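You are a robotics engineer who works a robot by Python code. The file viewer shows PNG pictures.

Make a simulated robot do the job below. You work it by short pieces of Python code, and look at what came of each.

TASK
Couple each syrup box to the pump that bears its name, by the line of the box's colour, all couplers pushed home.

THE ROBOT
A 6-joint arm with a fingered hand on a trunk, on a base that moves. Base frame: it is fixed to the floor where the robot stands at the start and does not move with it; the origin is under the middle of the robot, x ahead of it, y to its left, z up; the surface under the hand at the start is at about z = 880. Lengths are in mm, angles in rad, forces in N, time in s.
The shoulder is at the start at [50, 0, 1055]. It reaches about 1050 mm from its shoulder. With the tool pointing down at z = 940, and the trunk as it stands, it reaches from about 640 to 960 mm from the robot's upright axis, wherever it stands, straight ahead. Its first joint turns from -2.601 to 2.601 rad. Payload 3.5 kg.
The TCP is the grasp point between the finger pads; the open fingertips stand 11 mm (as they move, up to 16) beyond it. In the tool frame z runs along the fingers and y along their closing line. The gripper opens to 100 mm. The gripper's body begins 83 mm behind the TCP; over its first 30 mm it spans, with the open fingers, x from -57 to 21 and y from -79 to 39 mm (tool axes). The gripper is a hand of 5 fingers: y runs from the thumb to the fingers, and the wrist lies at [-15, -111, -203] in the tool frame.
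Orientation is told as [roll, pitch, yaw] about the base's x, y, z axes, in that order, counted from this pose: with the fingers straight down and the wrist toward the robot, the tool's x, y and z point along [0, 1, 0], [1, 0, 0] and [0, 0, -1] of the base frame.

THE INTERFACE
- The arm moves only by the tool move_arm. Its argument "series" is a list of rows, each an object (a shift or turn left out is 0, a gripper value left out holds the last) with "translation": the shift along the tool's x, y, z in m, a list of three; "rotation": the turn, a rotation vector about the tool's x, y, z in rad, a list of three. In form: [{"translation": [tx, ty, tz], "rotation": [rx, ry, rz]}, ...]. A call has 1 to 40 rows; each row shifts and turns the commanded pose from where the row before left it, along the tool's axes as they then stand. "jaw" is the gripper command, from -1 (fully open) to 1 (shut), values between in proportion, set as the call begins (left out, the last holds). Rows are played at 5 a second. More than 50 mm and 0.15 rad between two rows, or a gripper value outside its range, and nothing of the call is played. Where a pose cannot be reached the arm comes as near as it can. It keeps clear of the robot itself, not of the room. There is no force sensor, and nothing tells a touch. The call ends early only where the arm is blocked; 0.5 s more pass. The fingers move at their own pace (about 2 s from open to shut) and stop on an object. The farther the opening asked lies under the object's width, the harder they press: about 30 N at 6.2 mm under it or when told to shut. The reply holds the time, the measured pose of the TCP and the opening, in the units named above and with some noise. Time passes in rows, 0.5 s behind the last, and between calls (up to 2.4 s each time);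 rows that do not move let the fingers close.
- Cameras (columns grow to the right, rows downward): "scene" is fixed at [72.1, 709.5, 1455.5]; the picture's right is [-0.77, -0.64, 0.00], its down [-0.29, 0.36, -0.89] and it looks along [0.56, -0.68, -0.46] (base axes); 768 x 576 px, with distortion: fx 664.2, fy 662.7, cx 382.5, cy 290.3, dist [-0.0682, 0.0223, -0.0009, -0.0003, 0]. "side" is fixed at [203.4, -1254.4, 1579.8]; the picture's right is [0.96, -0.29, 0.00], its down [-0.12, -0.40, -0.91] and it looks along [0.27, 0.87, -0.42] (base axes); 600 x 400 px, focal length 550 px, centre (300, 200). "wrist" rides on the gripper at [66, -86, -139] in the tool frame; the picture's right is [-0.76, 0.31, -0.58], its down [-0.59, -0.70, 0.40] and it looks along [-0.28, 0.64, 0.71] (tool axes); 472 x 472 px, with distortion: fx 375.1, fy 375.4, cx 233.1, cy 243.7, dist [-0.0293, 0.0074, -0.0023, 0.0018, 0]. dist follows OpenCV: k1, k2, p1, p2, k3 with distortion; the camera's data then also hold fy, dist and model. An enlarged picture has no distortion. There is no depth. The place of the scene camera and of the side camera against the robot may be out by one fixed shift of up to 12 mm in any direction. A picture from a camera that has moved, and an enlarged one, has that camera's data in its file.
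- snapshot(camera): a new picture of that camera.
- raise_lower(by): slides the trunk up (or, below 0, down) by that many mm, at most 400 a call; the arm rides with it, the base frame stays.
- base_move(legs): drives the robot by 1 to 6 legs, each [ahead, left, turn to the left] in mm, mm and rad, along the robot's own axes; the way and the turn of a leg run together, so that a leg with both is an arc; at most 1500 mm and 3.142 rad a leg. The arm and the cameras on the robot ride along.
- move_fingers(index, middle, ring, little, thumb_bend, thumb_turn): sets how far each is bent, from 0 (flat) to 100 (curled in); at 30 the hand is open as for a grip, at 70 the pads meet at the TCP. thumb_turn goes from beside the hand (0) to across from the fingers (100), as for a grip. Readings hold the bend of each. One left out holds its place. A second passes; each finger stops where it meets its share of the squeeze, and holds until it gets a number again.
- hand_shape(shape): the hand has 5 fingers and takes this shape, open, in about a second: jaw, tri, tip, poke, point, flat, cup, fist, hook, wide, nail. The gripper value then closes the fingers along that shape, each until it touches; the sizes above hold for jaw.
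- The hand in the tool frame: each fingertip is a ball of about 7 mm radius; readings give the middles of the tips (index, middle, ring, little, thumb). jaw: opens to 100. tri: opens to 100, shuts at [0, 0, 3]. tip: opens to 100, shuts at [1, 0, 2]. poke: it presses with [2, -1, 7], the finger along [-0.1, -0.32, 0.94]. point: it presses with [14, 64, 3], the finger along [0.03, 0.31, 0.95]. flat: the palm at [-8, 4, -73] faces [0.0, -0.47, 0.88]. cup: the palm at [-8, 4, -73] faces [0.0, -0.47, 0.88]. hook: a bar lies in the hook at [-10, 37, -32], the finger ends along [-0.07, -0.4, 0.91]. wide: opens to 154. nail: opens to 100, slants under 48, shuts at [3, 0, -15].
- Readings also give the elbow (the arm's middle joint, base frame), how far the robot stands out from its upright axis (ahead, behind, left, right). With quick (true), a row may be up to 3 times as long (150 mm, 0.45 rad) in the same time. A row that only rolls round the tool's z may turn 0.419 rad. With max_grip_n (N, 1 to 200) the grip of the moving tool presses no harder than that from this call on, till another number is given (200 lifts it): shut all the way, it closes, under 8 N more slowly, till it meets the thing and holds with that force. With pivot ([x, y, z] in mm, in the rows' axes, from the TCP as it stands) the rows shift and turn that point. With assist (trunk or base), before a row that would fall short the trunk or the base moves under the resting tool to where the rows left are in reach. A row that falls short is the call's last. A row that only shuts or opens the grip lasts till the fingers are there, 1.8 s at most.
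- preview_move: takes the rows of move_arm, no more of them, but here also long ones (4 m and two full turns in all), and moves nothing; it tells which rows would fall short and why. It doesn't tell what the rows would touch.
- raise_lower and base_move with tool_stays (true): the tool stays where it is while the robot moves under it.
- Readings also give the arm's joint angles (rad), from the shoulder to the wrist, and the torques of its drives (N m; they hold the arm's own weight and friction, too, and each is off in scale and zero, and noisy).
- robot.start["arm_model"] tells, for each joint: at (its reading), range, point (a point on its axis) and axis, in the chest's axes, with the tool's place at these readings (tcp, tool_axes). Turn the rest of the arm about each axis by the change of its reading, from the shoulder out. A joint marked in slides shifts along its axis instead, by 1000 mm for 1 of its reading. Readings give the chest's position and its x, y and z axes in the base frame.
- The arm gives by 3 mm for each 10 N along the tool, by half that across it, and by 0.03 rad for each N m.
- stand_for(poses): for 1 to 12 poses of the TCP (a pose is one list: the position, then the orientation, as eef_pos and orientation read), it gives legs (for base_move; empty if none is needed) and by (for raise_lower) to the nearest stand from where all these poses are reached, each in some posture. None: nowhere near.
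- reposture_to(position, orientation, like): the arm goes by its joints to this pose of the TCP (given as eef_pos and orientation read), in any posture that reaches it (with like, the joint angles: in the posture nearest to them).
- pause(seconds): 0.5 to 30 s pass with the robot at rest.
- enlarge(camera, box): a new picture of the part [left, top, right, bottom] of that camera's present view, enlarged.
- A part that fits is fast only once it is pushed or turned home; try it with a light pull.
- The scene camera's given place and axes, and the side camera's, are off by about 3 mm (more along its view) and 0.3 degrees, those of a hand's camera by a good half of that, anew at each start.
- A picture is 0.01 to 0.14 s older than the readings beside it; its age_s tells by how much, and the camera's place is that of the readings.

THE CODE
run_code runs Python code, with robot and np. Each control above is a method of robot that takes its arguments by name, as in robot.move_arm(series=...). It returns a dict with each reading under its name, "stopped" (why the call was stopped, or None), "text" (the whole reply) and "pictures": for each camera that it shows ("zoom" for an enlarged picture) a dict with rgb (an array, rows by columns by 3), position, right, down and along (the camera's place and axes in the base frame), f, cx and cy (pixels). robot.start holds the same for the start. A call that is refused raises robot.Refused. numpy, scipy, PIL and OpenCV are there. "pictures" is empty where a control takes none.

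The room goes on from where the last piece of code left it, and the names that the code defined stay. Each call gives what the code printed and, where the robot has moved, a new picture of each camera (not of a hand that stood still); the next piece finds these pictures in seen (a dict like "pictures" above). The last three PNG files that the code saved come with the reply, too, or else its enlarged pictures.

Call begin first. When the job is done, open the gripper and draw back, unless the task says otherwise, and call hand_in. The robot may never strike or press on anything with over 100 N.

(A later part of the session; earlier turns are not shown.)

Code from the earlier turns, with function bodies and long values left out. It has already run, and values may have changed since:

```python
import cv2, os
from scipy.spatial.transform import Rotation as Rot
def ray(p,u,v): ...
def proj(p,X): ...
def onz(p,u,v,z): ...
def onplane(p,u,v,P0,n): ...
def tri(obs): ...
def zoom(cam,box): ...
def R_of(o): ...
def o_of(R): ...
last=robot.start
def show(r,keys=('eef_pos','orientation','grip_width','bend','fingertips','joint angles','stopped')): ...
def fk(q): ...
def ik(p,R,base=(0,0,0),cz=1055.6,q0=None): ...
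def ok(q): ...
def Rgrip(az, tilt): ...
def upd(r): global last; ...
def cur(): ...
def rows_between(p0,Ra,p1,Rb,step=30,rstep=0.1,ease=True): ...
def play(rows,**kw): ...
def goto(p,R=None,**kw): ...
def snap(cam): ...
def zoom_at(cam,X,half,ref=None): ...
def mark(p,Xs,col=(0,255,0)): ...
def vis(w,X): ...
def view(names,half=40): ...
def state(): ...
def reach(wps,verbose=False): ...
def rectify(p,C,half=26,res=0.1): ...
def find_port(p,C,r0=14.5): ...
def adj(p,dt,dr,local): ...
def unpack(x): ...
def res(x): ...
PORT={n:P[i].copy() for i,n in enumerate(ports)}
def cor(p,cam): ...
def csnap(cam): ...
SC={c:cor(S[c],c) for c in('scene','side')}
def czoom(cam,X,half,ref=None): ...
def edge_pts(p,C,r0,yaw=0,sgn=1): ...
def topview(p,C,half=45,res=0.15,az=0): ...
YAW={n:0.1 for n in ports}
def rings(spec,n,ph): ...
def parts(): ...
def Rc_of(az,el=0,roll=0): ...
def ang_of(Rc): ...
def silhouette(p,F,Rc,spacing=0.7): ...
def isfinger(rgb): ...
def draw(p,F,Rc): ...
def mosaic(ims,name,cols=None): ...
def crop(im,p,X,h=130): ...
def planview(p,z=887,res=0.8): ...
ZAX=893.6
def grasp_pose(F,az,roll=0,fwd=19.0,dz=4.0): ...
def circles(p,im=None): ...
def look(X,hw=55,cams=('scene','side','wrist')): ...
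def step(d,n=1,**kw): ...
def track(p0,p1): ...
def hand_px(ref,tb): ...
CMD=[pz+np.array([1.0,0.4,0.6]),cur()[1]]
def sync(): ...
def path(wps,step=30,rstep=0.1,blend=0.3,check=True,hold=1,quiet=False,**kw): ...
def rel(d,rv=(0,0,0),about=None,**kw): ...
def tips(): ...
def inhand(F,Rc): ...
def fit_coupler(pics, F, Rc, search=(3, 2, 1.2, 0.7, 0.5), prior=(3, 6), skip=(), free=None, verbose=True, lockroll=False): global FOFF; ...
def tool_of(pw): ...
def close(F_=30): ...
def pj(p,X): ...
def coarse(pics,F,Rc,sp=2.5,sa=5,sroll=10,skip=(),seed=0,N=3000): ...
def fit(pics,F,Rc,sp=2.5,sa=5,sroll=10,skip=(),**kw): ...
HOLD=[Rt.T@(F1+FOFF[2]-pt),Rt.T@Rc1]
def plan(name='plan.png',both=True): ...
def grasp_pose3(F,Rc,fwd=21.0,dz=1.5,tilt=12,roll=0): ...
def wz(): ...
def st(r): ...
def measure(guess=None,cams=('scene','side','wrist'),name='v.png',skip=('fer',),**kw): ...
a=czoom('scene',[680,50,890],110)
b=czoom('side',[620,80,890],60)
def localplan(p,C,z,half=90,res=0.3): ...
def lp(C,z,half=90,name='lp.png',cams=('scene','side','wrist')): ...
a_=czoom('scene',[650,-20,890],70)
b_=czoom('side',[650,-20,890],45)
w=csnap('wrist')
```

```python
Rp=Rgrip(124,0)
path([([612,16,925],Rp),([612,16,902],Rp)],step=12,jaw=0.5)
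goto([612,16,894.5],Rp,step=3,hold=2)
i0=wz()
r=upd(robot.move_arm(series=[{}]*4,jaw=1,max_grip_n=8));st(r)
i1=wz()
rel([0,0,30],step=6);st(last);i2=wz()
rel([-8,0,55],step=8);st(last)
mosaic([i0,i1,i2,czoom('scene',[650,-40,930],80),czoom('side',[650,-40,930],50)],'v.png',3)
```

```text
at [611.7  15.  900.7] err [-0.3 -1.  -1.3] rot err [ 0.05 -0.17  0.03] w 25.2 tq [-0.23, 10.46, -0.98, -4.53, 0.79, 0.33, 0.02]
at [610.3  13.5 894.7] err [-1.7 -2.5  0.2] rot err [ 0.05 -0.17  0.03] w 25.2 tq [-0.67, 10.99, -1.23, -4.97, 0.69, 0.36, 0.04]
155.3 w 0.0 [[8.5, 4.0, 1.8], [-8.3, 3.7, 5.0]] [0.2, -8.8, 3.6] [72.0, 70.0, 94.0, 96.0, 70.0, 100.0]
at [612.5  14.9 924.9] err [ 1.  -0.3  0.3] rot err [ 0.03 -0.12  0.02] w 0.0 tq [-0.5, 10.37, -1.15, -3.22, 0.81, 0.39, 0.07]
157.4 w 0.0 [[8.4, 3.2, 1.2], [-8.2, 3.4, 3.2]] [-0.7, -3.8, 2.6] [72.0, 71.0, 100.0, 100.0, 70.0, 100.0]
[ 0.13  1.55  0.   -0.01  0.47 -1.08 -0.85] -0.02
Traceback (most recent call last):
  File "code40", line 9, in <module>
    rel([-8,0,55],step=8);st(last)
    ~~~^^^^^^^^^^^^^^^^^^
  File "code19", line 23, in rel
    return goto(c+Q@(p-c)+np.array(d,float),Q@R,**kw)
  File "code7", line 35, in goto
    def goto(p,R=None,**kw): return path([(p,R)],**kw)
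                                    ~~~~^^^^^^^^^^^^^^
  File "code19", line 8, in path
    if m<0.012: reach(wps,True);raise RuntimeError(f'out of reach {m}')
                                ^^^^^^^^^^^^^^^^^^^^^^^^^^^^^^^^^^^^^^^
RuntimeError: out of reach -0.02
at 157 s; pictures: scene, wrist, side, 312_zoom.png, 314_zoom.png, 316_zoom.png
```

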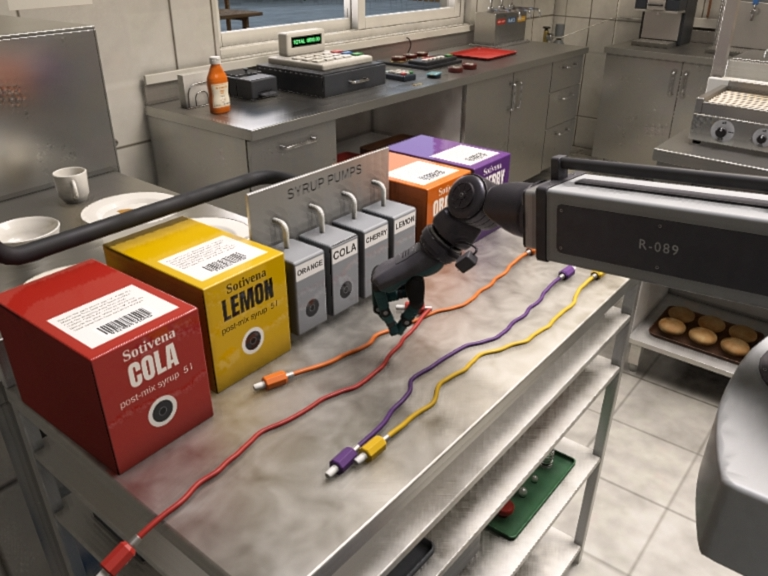

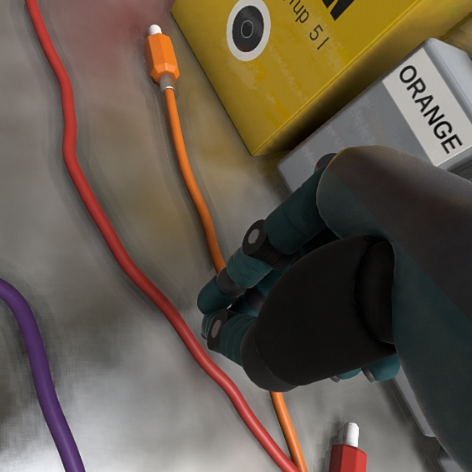

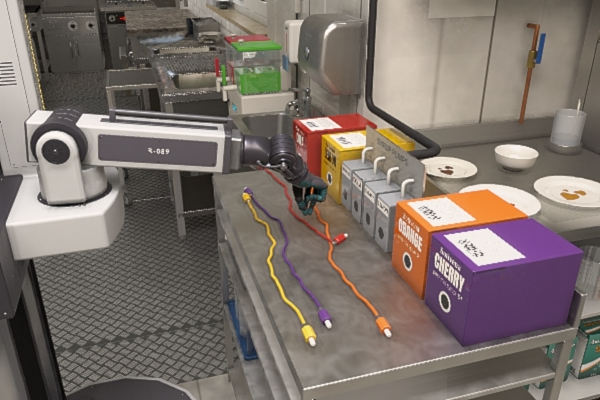

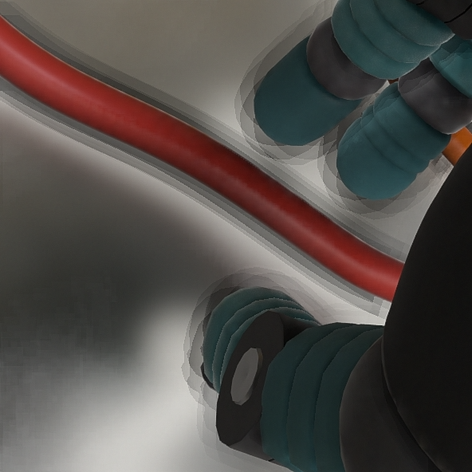

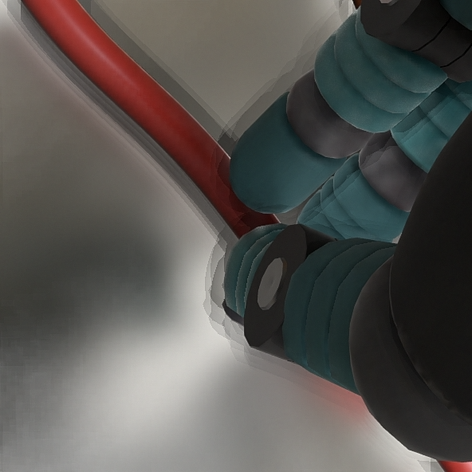

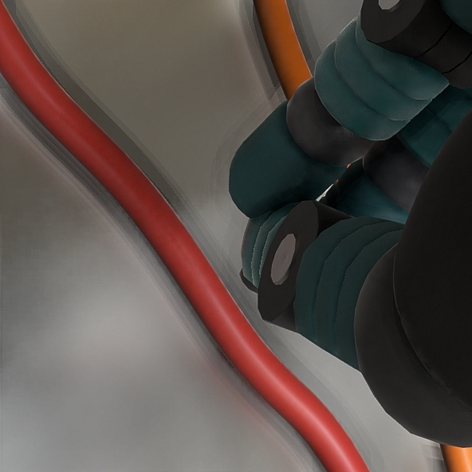

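```python
path([([640,20,1000],Rgrip(110,0)),([640,260,1200],Rgrip(80,5)),([560,480,1250],Rgrip(75,10))],jaw=0.3,max_grip_n=200)
plan()
a=czoom('scene',[670,-80,890],48);b=czoom('side',[670,-80,890],33)
mosaic([a,b],'v.png')
```

```text
at [ 562.1  481.1 1251. ] err [2.1 1.1 1. ] rot err [-0.33  0.21  0.05] w 35.9 tq [0.22, 14.39, -0.73, 10.97, -0.26, 0.65, 0.0]
at 164 s; pictures: scene, wrist, side, plan.png, v.png
```

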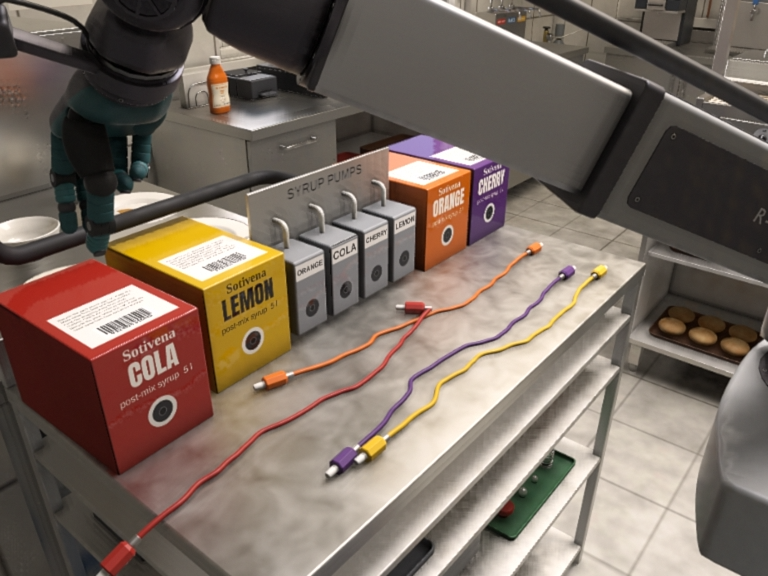

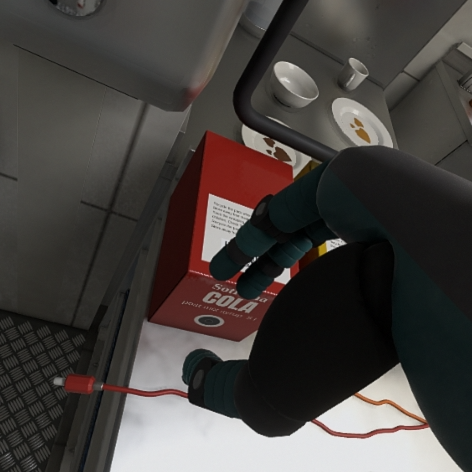

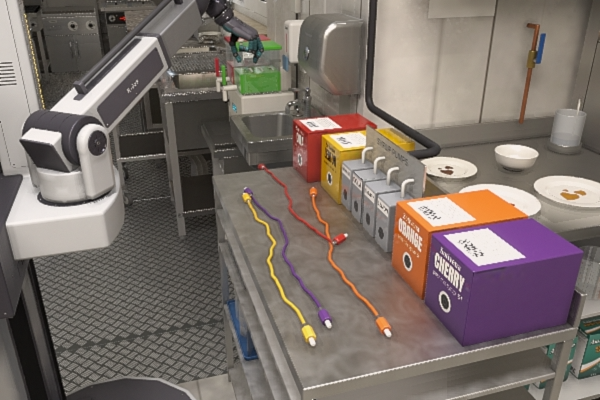

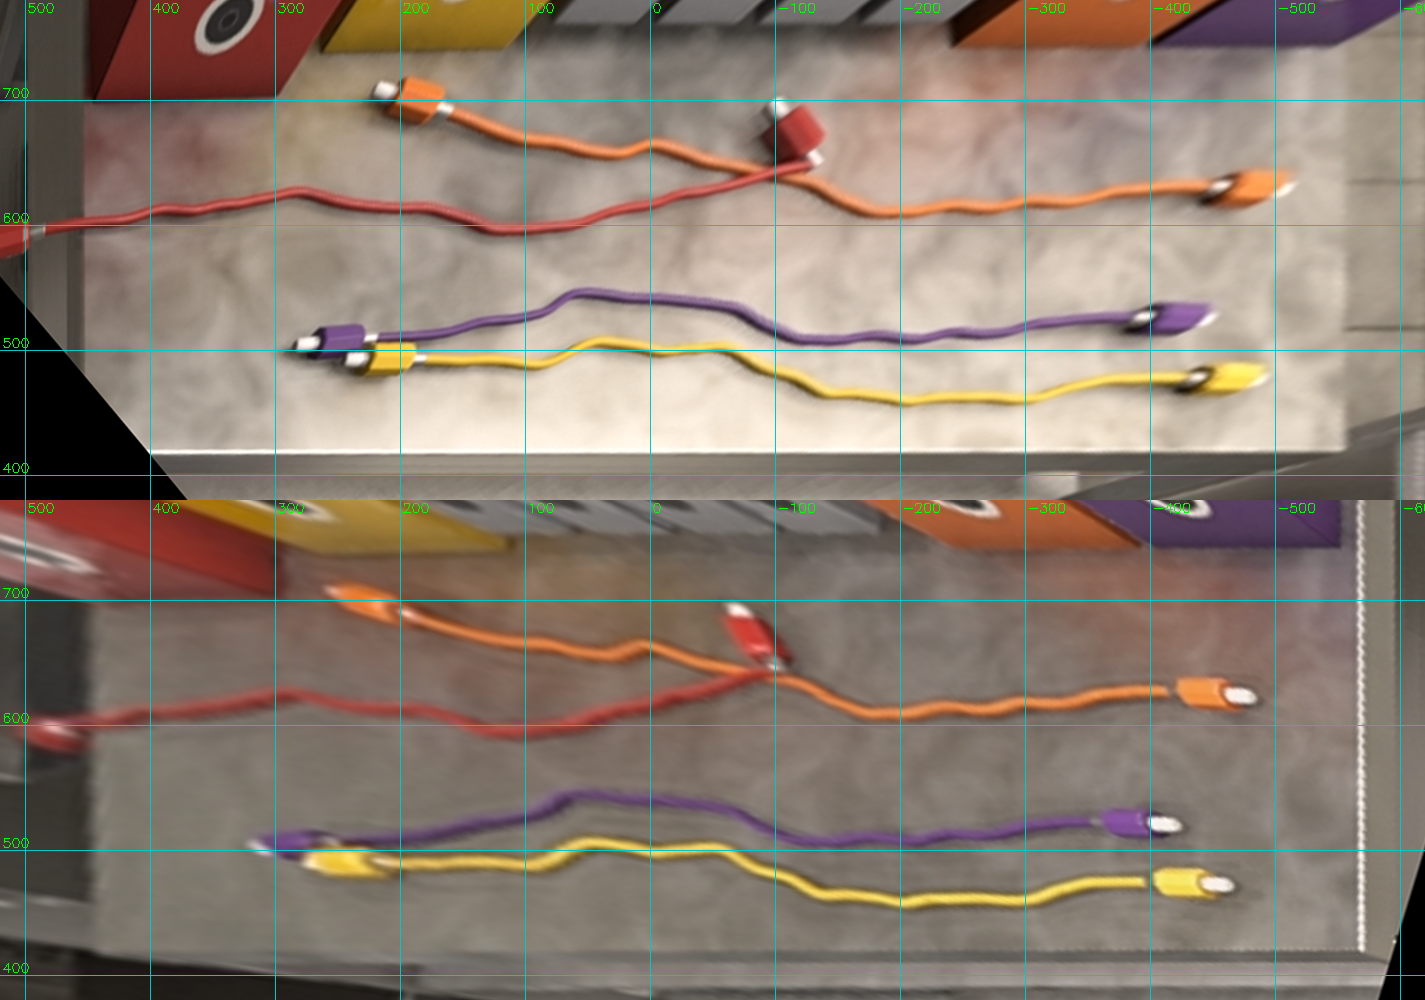

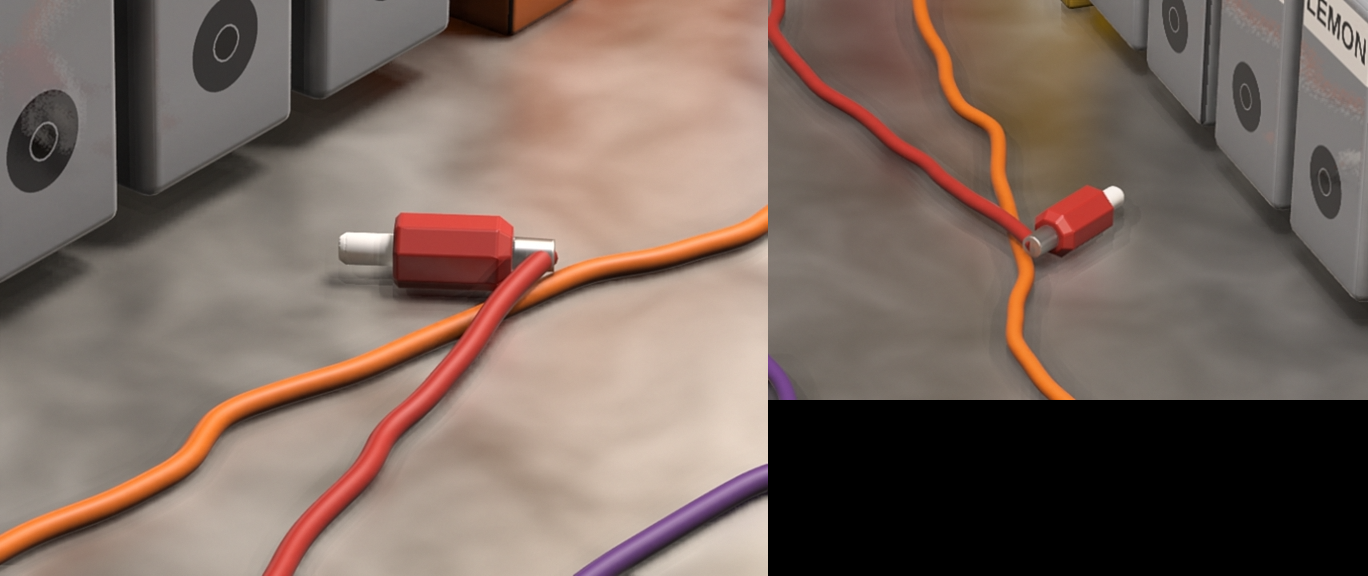

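```python
def init2(pa,ta,fa,pb,tb,fb):
    t,e1=tri([(pa,*ta),(pb,*tb)]);f_,e2=tri([(pa,*fa),(pb,*fb)]);ax=(t-f_)/np.linalg.norm(t-f_);print('tip',t,e1,'fer',f_,e2,np.linalg.norm(t-f_))
    return t-16*ax,Rc_of(np.degrees(np.arctan2(ax[1],ax[0])),np.degrees(np.arcsin(ax[2])))
F,Rc=init2(a,(340,248),(555,255),b,(1118-768,194),(1032-768,246))
F,Rc,ims=fit([a,b],F,Rc)
mosaic(ims,'v2.png')
ZG=894.6
def table_grasp(F,Rc,fwd=20.0,tilt=10,roll=0):
    az=ang_of(Rc)[0];B=Rc_of(az,0,roll);R=B@Rgrip(0,tilt);p=np.array(F)-fwd*B[:,0]
    tp=np.array([[8.5,17,4.0],[-8.9,17,4.2],[0,-17,2.9]])@R.T
    p[2]=888.8-tp[:,2].min()+0.3
    p[:2]+= (B[:,2]*(p[2]-ZAX))[:2]
    return p,R
pg,Rg=table_grasp(F,Rc);print(pg)
path([([640,260,1200],Rgrip(60,10)),([655,-60,1050],Rg),(pg+[0,0,30],Rg)],jaw=0.4)
goto(pg+[0,0,18],Rg,step=6)
L=look(pg,80)
mosaic([circles(p,draw(p,F,Rc)) for p in L],'v.png',3)
```

```text
tip [689.457 -84.862 893.573] [0.34, 0.34] fer [ 637.566 -118.909  894.835] [0.33, 0.33] 62.0759035980823
fit F [675.87 -93.39 893.92] tip [689.26 -84.63 893.74] az/el/roll [33.2 -0.6  0.8] n [161, 114] off [[-0.0, 0.0, -0.0], [0.0, -0.0, 0.0]]
[ 659.139 -104.348  894.782]
at [ 659.2 -105.1  924.3] err [ 0.1 -0.8 -0.5] rot err [-0.19 -0.02 -0.05] w 30.8 tq [-0.34, 10.54, -1.34, -3.03, -0.37, 0.41, 0.08]
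at [ 658.5 -104.7  913.7] err [-0.6 -0.4  0.9] rot err [-0.16 -0.07 -0.05] w 30.8 tq [-0.51, 11.21, -0.88, -3.87, -0.35, 0.45, 0.09]
at 171 s; pictures: scene, wrist, side, v2.png, v.png
```

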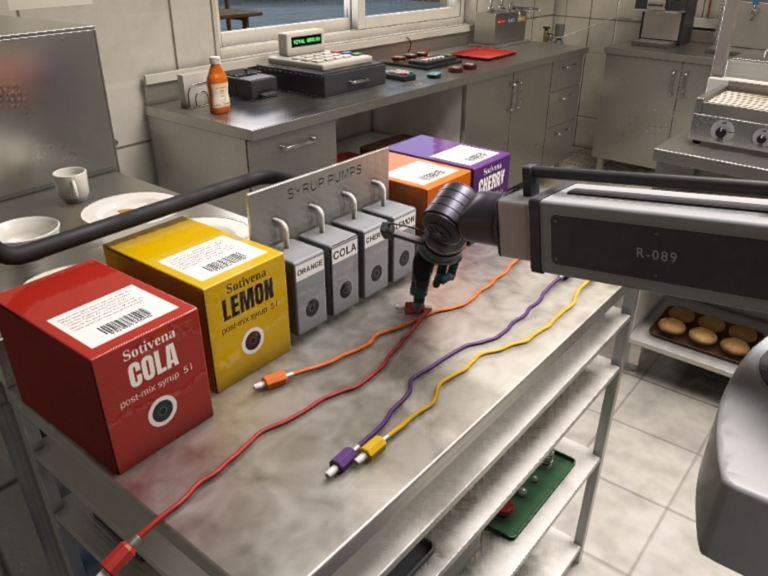

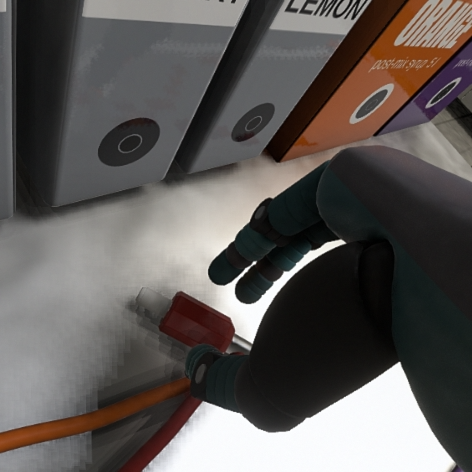

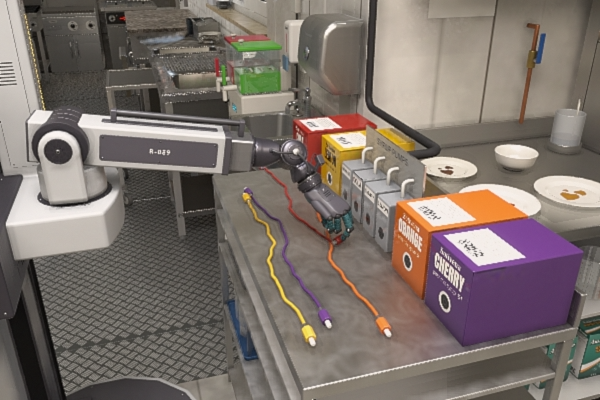

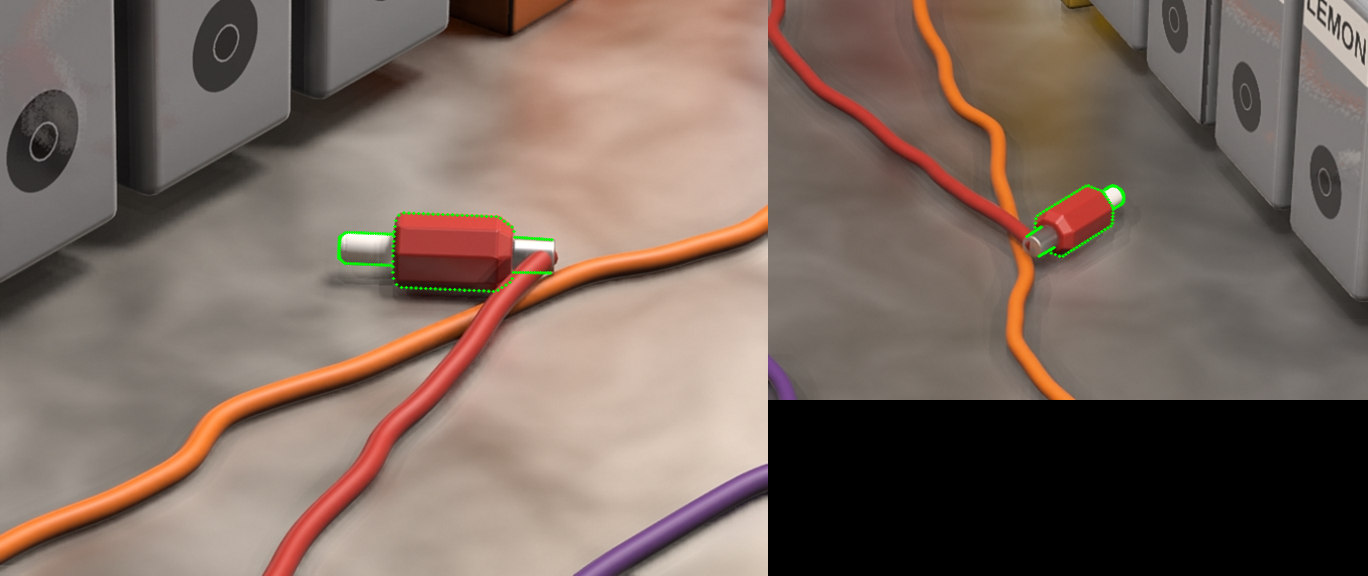

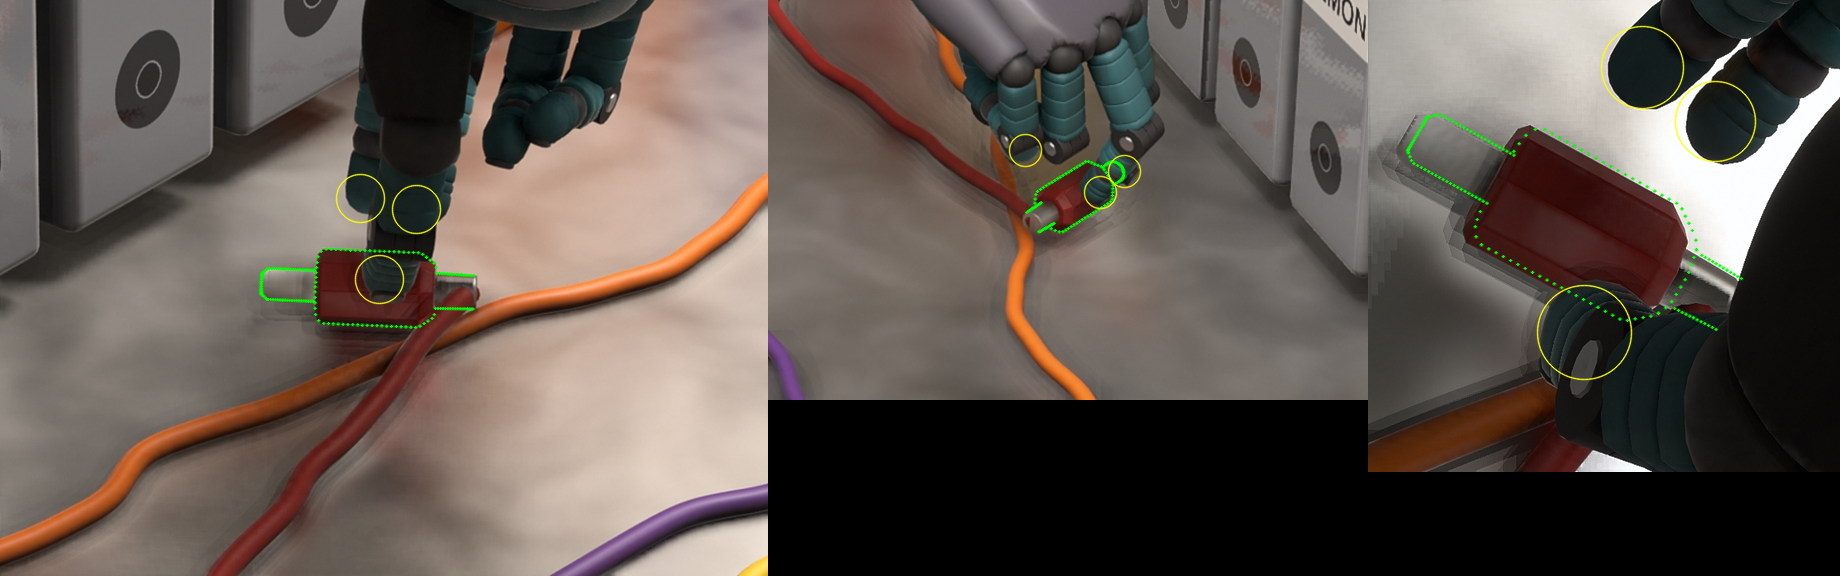

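```python
def descend(pg,Rg,steps=(10,6,4,2,1,0,-1),thr=1.6):
    base=None;T=[]
    for dz in steps:
        goto(pg+[0,0,dz],Rg,step=4,blend=0.25 if dz>3 else 0,hold=2,quiet=True)
        t=np.array(last['joint torques']);print(dz,last['eef_pos'],t)
        if len(T)>=2 and np.mean(T,0)[1]-t[1]>thr:
            print('touch');rel([0,0,0.9],quiet=True,hold=2);print(last['joint torques']);return True
        T.append(t)
    return False
pg2=pg+Rg[:,1]*1.5+Rc[:,0]*1.0
descend(pg2,Rg)
L=look(pg,80)
mosaic([circles(p,draw(p,F,Rc)) for p in L],'v.png',3)
```

```text
10 [660.0, -104.3, 904.3] [-0.68 11.52 -0.91 -4.58 -0.22  0.39  0.  ]
6 [659.1, -105.0, 901.8] [-0.34 11.06 -0.94 -4.73 -0.17  0.38  0.04]
4 [660.9, -103.6, 898.7] [-0.2  10.21 -1.48 -5.06 -0.25  0.47  0.02]
2 [660.0, -103.5, 896.8] [-0.94 10.86 -0.95 -4.44 -0.26  0.29  0.06]
1 [659.9, -103.7, 896.6] [ 0.05 10.51 -1.21 -4.2  -0.19  0.26 -0.13]
0 [659.9, -103.5, 896.3] [-0.45  9.16 -1.08 -3.46 -0.05  0.06 -0.04]
touch
[-0.17, 9.77, -0.82, -4.5, -0.3, 0.33, 0.01]
at 177 s; pictures: scene, wrist, side, v.png
```

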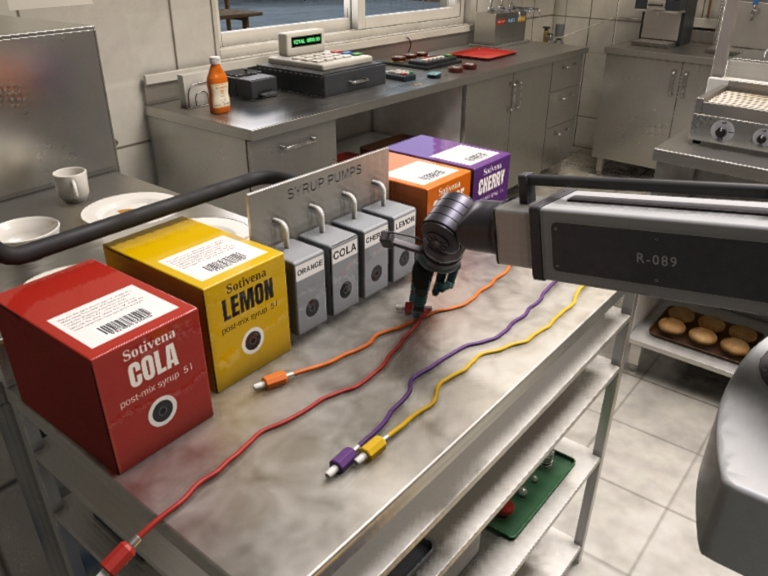

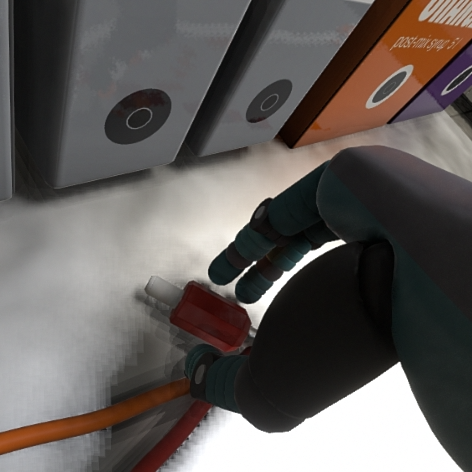

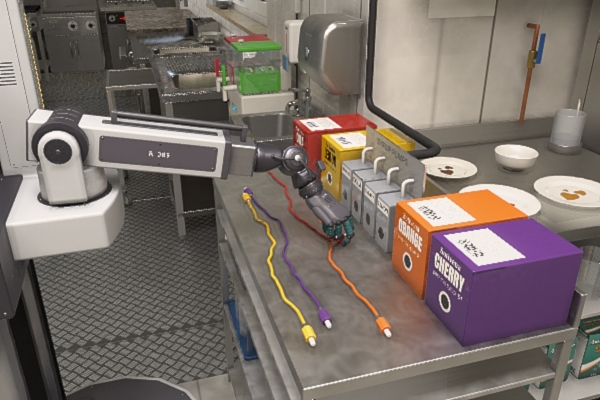

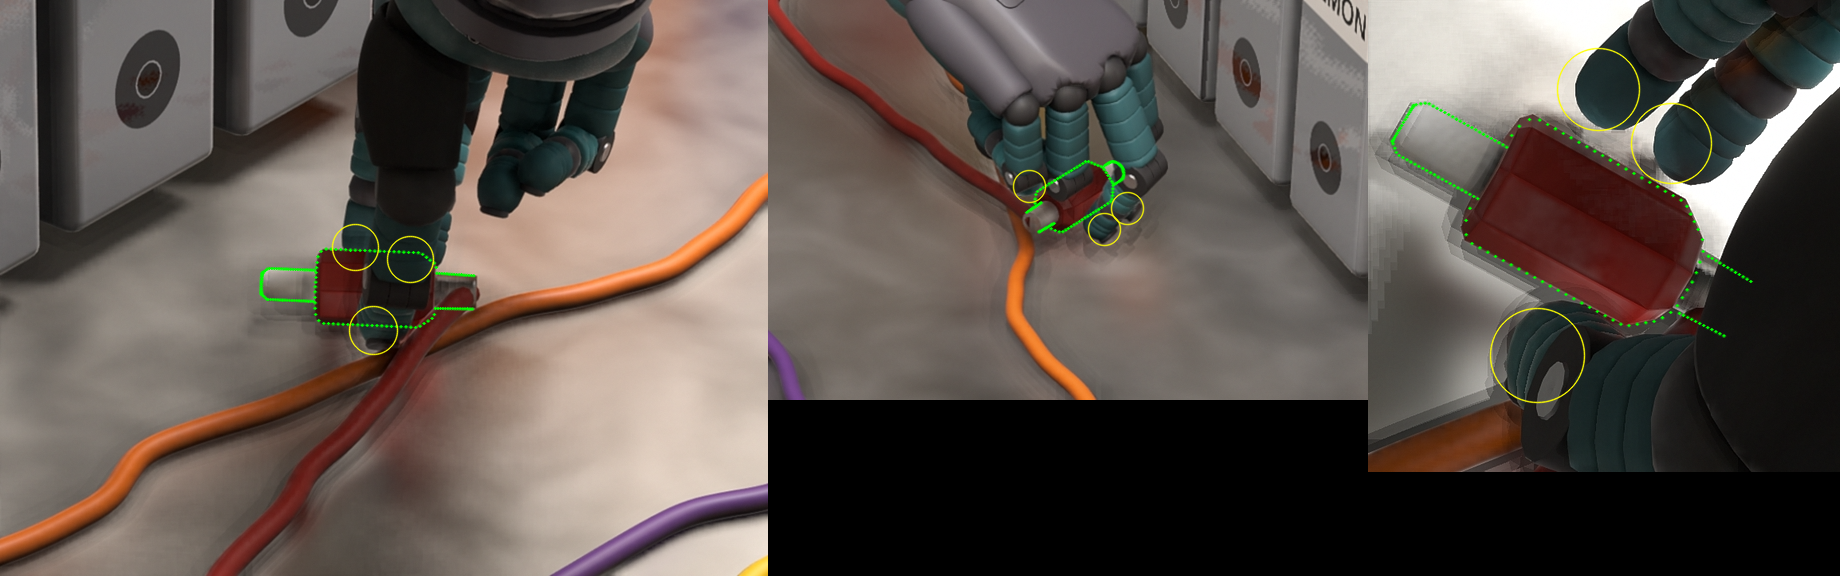

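```python
r=upd(robot.move_arm(series=[{}]*2,jaw=0.54,max_grip_n=8));st(r)
rel([0,0,-1.0],hold=2)
seqi=[wz()]
r=upd(robot.move_arm(series=[{}]*3,jaw=1,max_grip_n=9));st(r);seqi.append(wz())
r=upd(robot.move_arm(series=[{}]*3,jaw=1,max_grip_n=15));st(r);seqi.append(wz())
rel([0,0,15],step=4);st(last);seqi.append(wz())
for i in range(2):
    r=upd(robot.pause(seconds=3));st(r);seqi.append(wz())
mosaic(seqi,'v2.png',3)
F,Rc,L=measure([np.array([20,0,5.]),Rgrip(0,10).T])
```

```text
178.7 w 24.1 [[8.4, 18.3, 2.7], [-8.2, 17.2, 3.0]] [-0.3, -17.9, 1.8] [63.0, 62.0, 94.0, 97.0, 61.0, 100.0]
at [ 659.8 -104.8  897. ] err [-1.   0.3  2.3] rot err [ 0.32  0.24 -0.17] w 21.6 tq [-0.49, 8.95, -0.82, -4.14, -0.18, 0.09, 0.0]
181.5 w 14.1 [[8.2, 12.7, 3.0], [-7.8, 13.4, 4.4]] [1.3, -18.4, 2.8] [65.0, 65.0, 100.0, 100.0, 63.0, 100.0]
182.3 w 12.5 [[9.2, 12.2, 2.5], [-9.3, 13.2, 4.6]] [0.4, -15.6, 3.6] [66.0, 65.0, 100.0, 100.0, 63.0, 100.0]
at [ 661.4 -105.2  910.5] err [ 0.6 -0.1  0.8] rot err [ 0.22  0.18 -0.17] w 12.2 tq [-0.24, 11.53, -1.01, -4.11, -0.32, 0.39, 0.06]
183.9 w 12.2 [[9.2, 12.2, 2.5], [-9.3, 13.2, 4.6]] [0.4, -15.6, 3.6] [66.0, 65.0, 100.0, 100.0, 63.0, 100.0]
186.9 w 11.9 [[9.2, 12.2, 2.5], [-9.3, 13.2, 4.6]] [0.4, -15.6, 3.6] [66.0, 65.0, 100.0, 100.0, 63.0, 100.0]
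189.9 w 11.8 [[9.2, 12.2, 2.5], [-9.3, 13.2, 4.6]] [1.2, -16.9, 3.2] [66.0, 65.0, 100.0, 100.0, 63.0, 100.0]
fit F [675.69 -90.55 908.09] tip [688.72 -81.27 908.4 ] az/el/roll [35.5  1.1  0.4] n [107, 32, 105] off [[0.0, -0.0, 0.1], [-0.1, -0.0, -0.1], [0.6, 0.5, 0.5]]
in hand [21.3 -3.2  3.6] tilt 8.7 side -2.4
at 190 s; pictures: scene, wrist, side, v2.png, v.png
```

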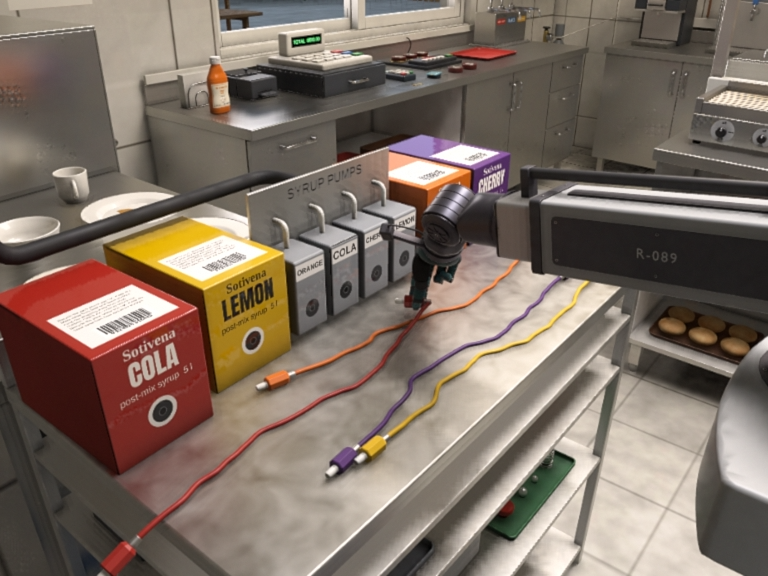

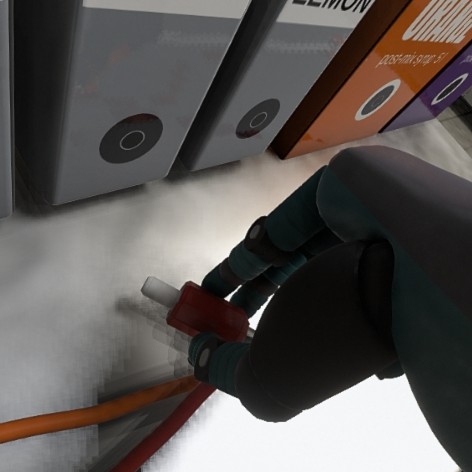

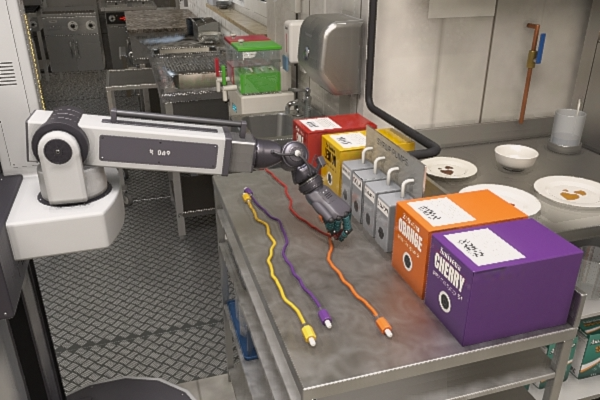

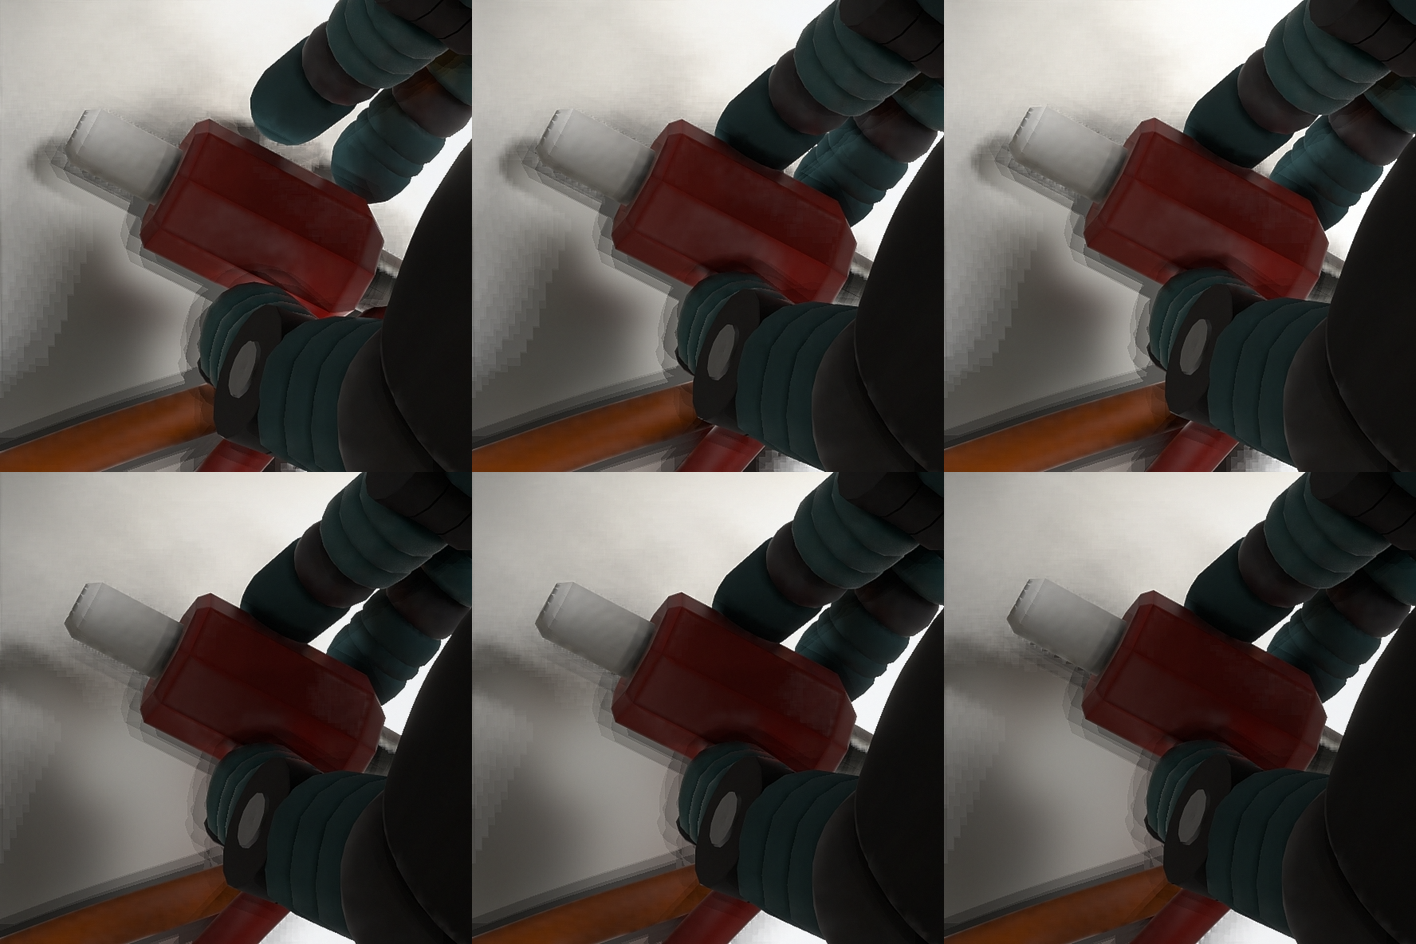

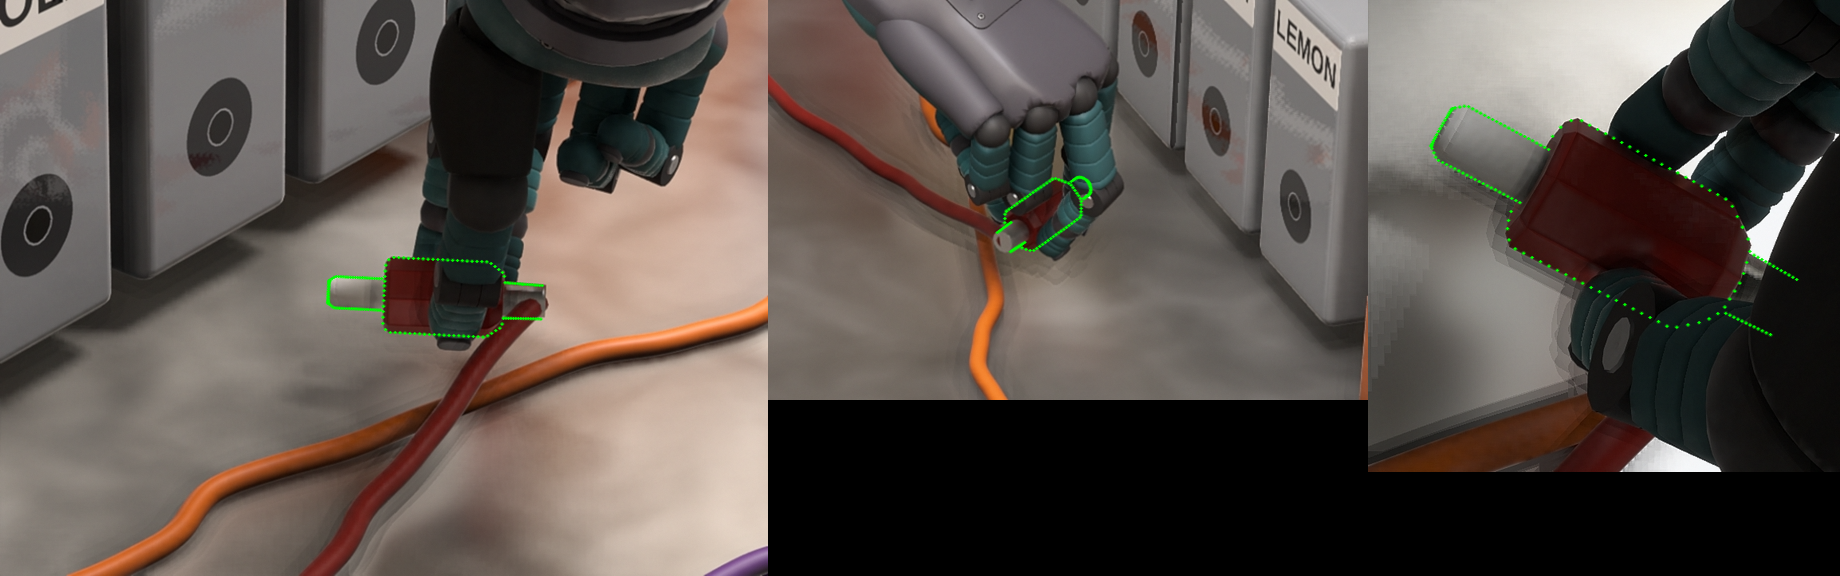

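```python
def align(a,b):
    v=np.cross(a,b);s=np.linalg.norm(v)
    return np.eye(3) if s<1e-9 else Rot.from_rotvec(v/s*np.arctan2(s,a@b)).as_matrix()
def nrm(n): return Rc_of(YAW[n])[:,0]
ROLL=8
def port_pose(n,gap,roll=None):
    # gap: stem tip to face (negative: inside)
    Rn=Rc_of(YAW[n],0,ROLL if roll is None else roll)@Rgrip(0,10);R=align(Rn@HOLD[1][:,0],nrm(n))@Rn
    return PORT[n]-(gap+16)*nrm(n)-R@HOLD[0],R
def report(n,F,Rc):
    t=F+16*Rc[:,0]-PORT[n];B=Rc_of(YAW[n]);t=B.T@t;a=B.T@Rc[:,0]
    print(f'{n}: tip gap {-t[0]:.2f} left {t[1]:.2f} up {t[2]:.2f}; axis left {np.degrees(a[1]):.1f} up {np.degrees(a[2]):.1f}')
    return t
p1,R1=port_pose('pCOLA',12)
path([(CMD[0]+[0,10,25],None),(p1+[-20,-40,0],Rgrip(15,10)),(p1,R1)],step=10,rstep=0.07);st(last)
F,Rc,L=measure();report('pCOLA',F,Rc)
```

```text
at [691.5 -19.7 937.1] err [-0.6 -0.8 -1.6] rot err [ 0.41  0.21 -0.17] w 11.1 tq [-0.27, 12.59, -0.75, -1.63, -0.47, 0.0, -0.06]
194.1 w 11.1 [[9.2, 12.2, 2.5], [-8.6, 12.8, 5.1]] [-0.8, -16.1, 3.0] [66.0, 64.0, 100.0, 100.0, 63.0, 100.0]
fit F [712.31 -16.78 936.16] tip [728.31 -16.59 936.2 ] az/el/roll [0.7 0.1 8. ] n [69, 86, 104] off [[-0.1, -0.0, -0.1], [0.0, 0.0, 0.1], [1.5, 0.2, 0.3]]
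in hand [21.2 -3.7  3.3] tilt 8.4 side -3.1
pCOLA: tip gap 13.53 left -0.07 up -2.48; axis left 0.6 up 0.1
at 194 s; pictures: scene, wrist, side, v.png
```

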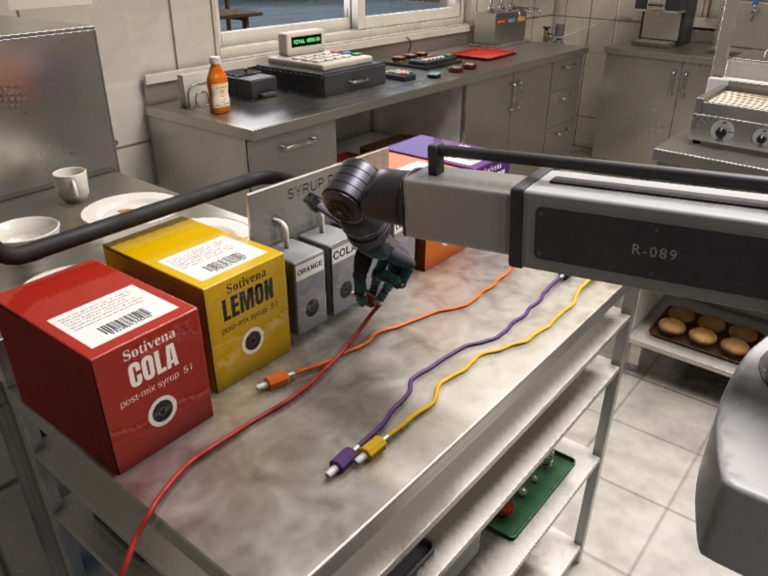

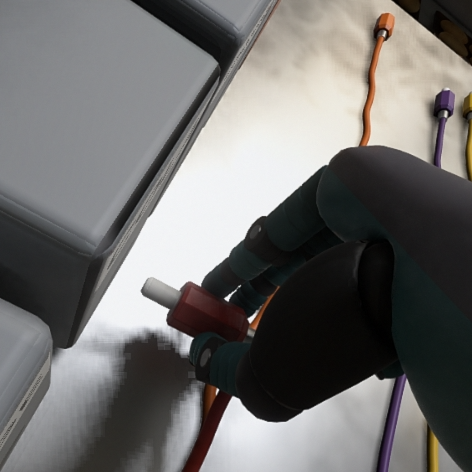

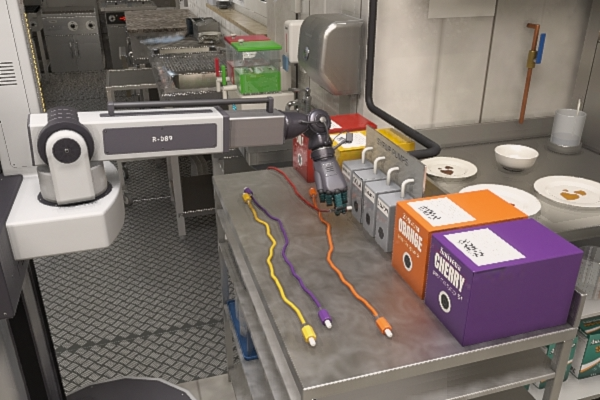

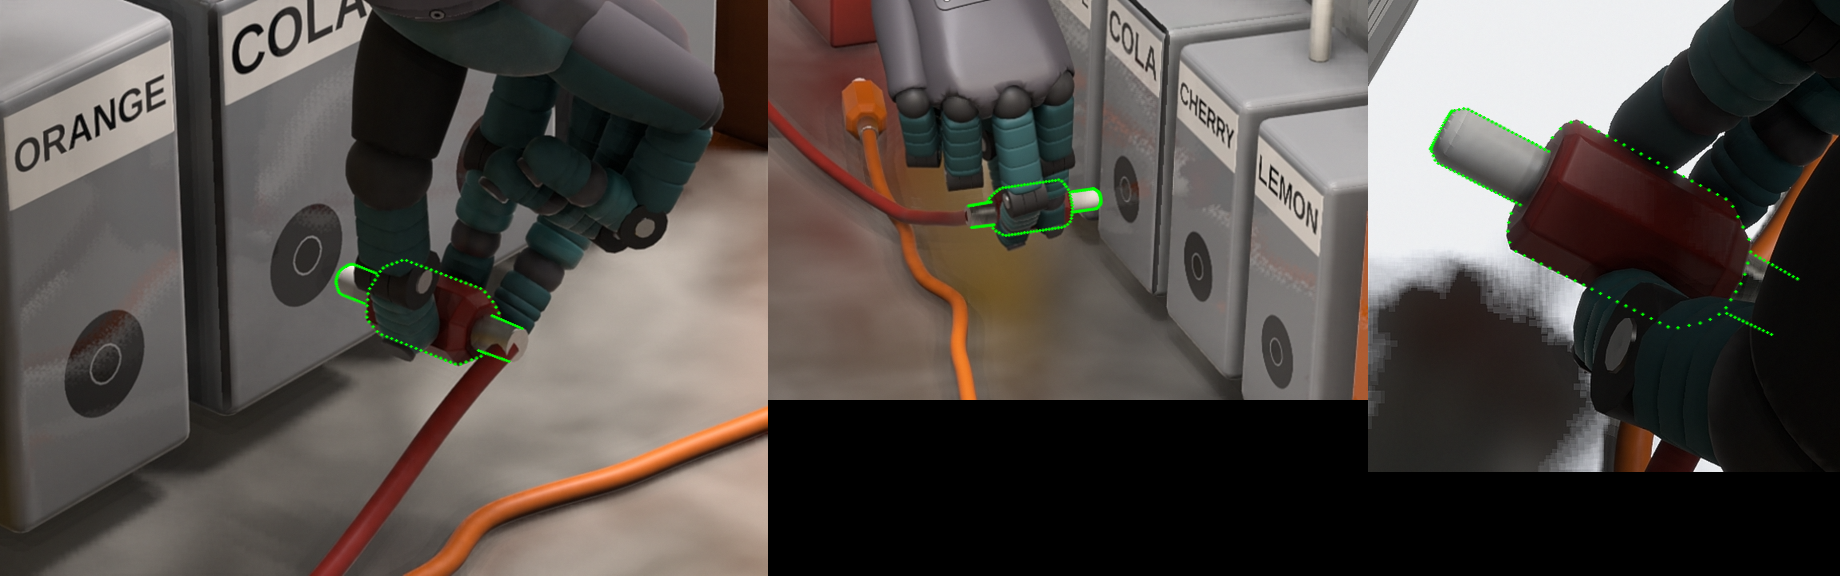

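```python
def servo(n,F,Rc,gap,rot=True,**kw):
    tip=F+16*Rc[:,0];rv=np.degrees(Rot.from_matrix(align(Rc[:,0],nrm(n))).as_rotvec()) if rot else np.zeros(3)
    kw.setdefault('step',4);kw.setdefault('hold',2)
    return rel(PORT[n]-gap*nrm(n)-tip,rv,about=tip,**kw)
servo('pCOLA',F,Rc,3)
F,Rc,L=measure(sp=1.2,sa=2,sroll=4);report('pCOLA',F,Rc)
mosaic([czoom('side',[740,30,1080],50),czoom('scene',[740,30,1080],70)],'v2.png')
```

```text
at [702.9 -17.9 940.2] err [ 0.4  0.8 -0.6] rot err [0.29 0.01 0.06] w 11.0 tq [-0.39, 13.81, -0.77, -1.37, -0.5, 0.05, -0.03]
fit F [723.31 -15.84 938.92] tip [739.31 -15.76 938.86] az/el/roll [ 0.3 -0.2  7.1] n [69, 83, 97] off [[-0.1, -0.0, -0.0], [-0.0, 0.0, 0.0], [1.4, 0.3, 0.0]]
in hand [21.2 -3.4  3.9] tilt 8.8 side -3.1
pCOLA: tip gap 2.52 left 0.73 up 0.18; axis left 0.2 up -0.2
at 198 s; pictures: scene, wrist, side, v.png, v2.png
```

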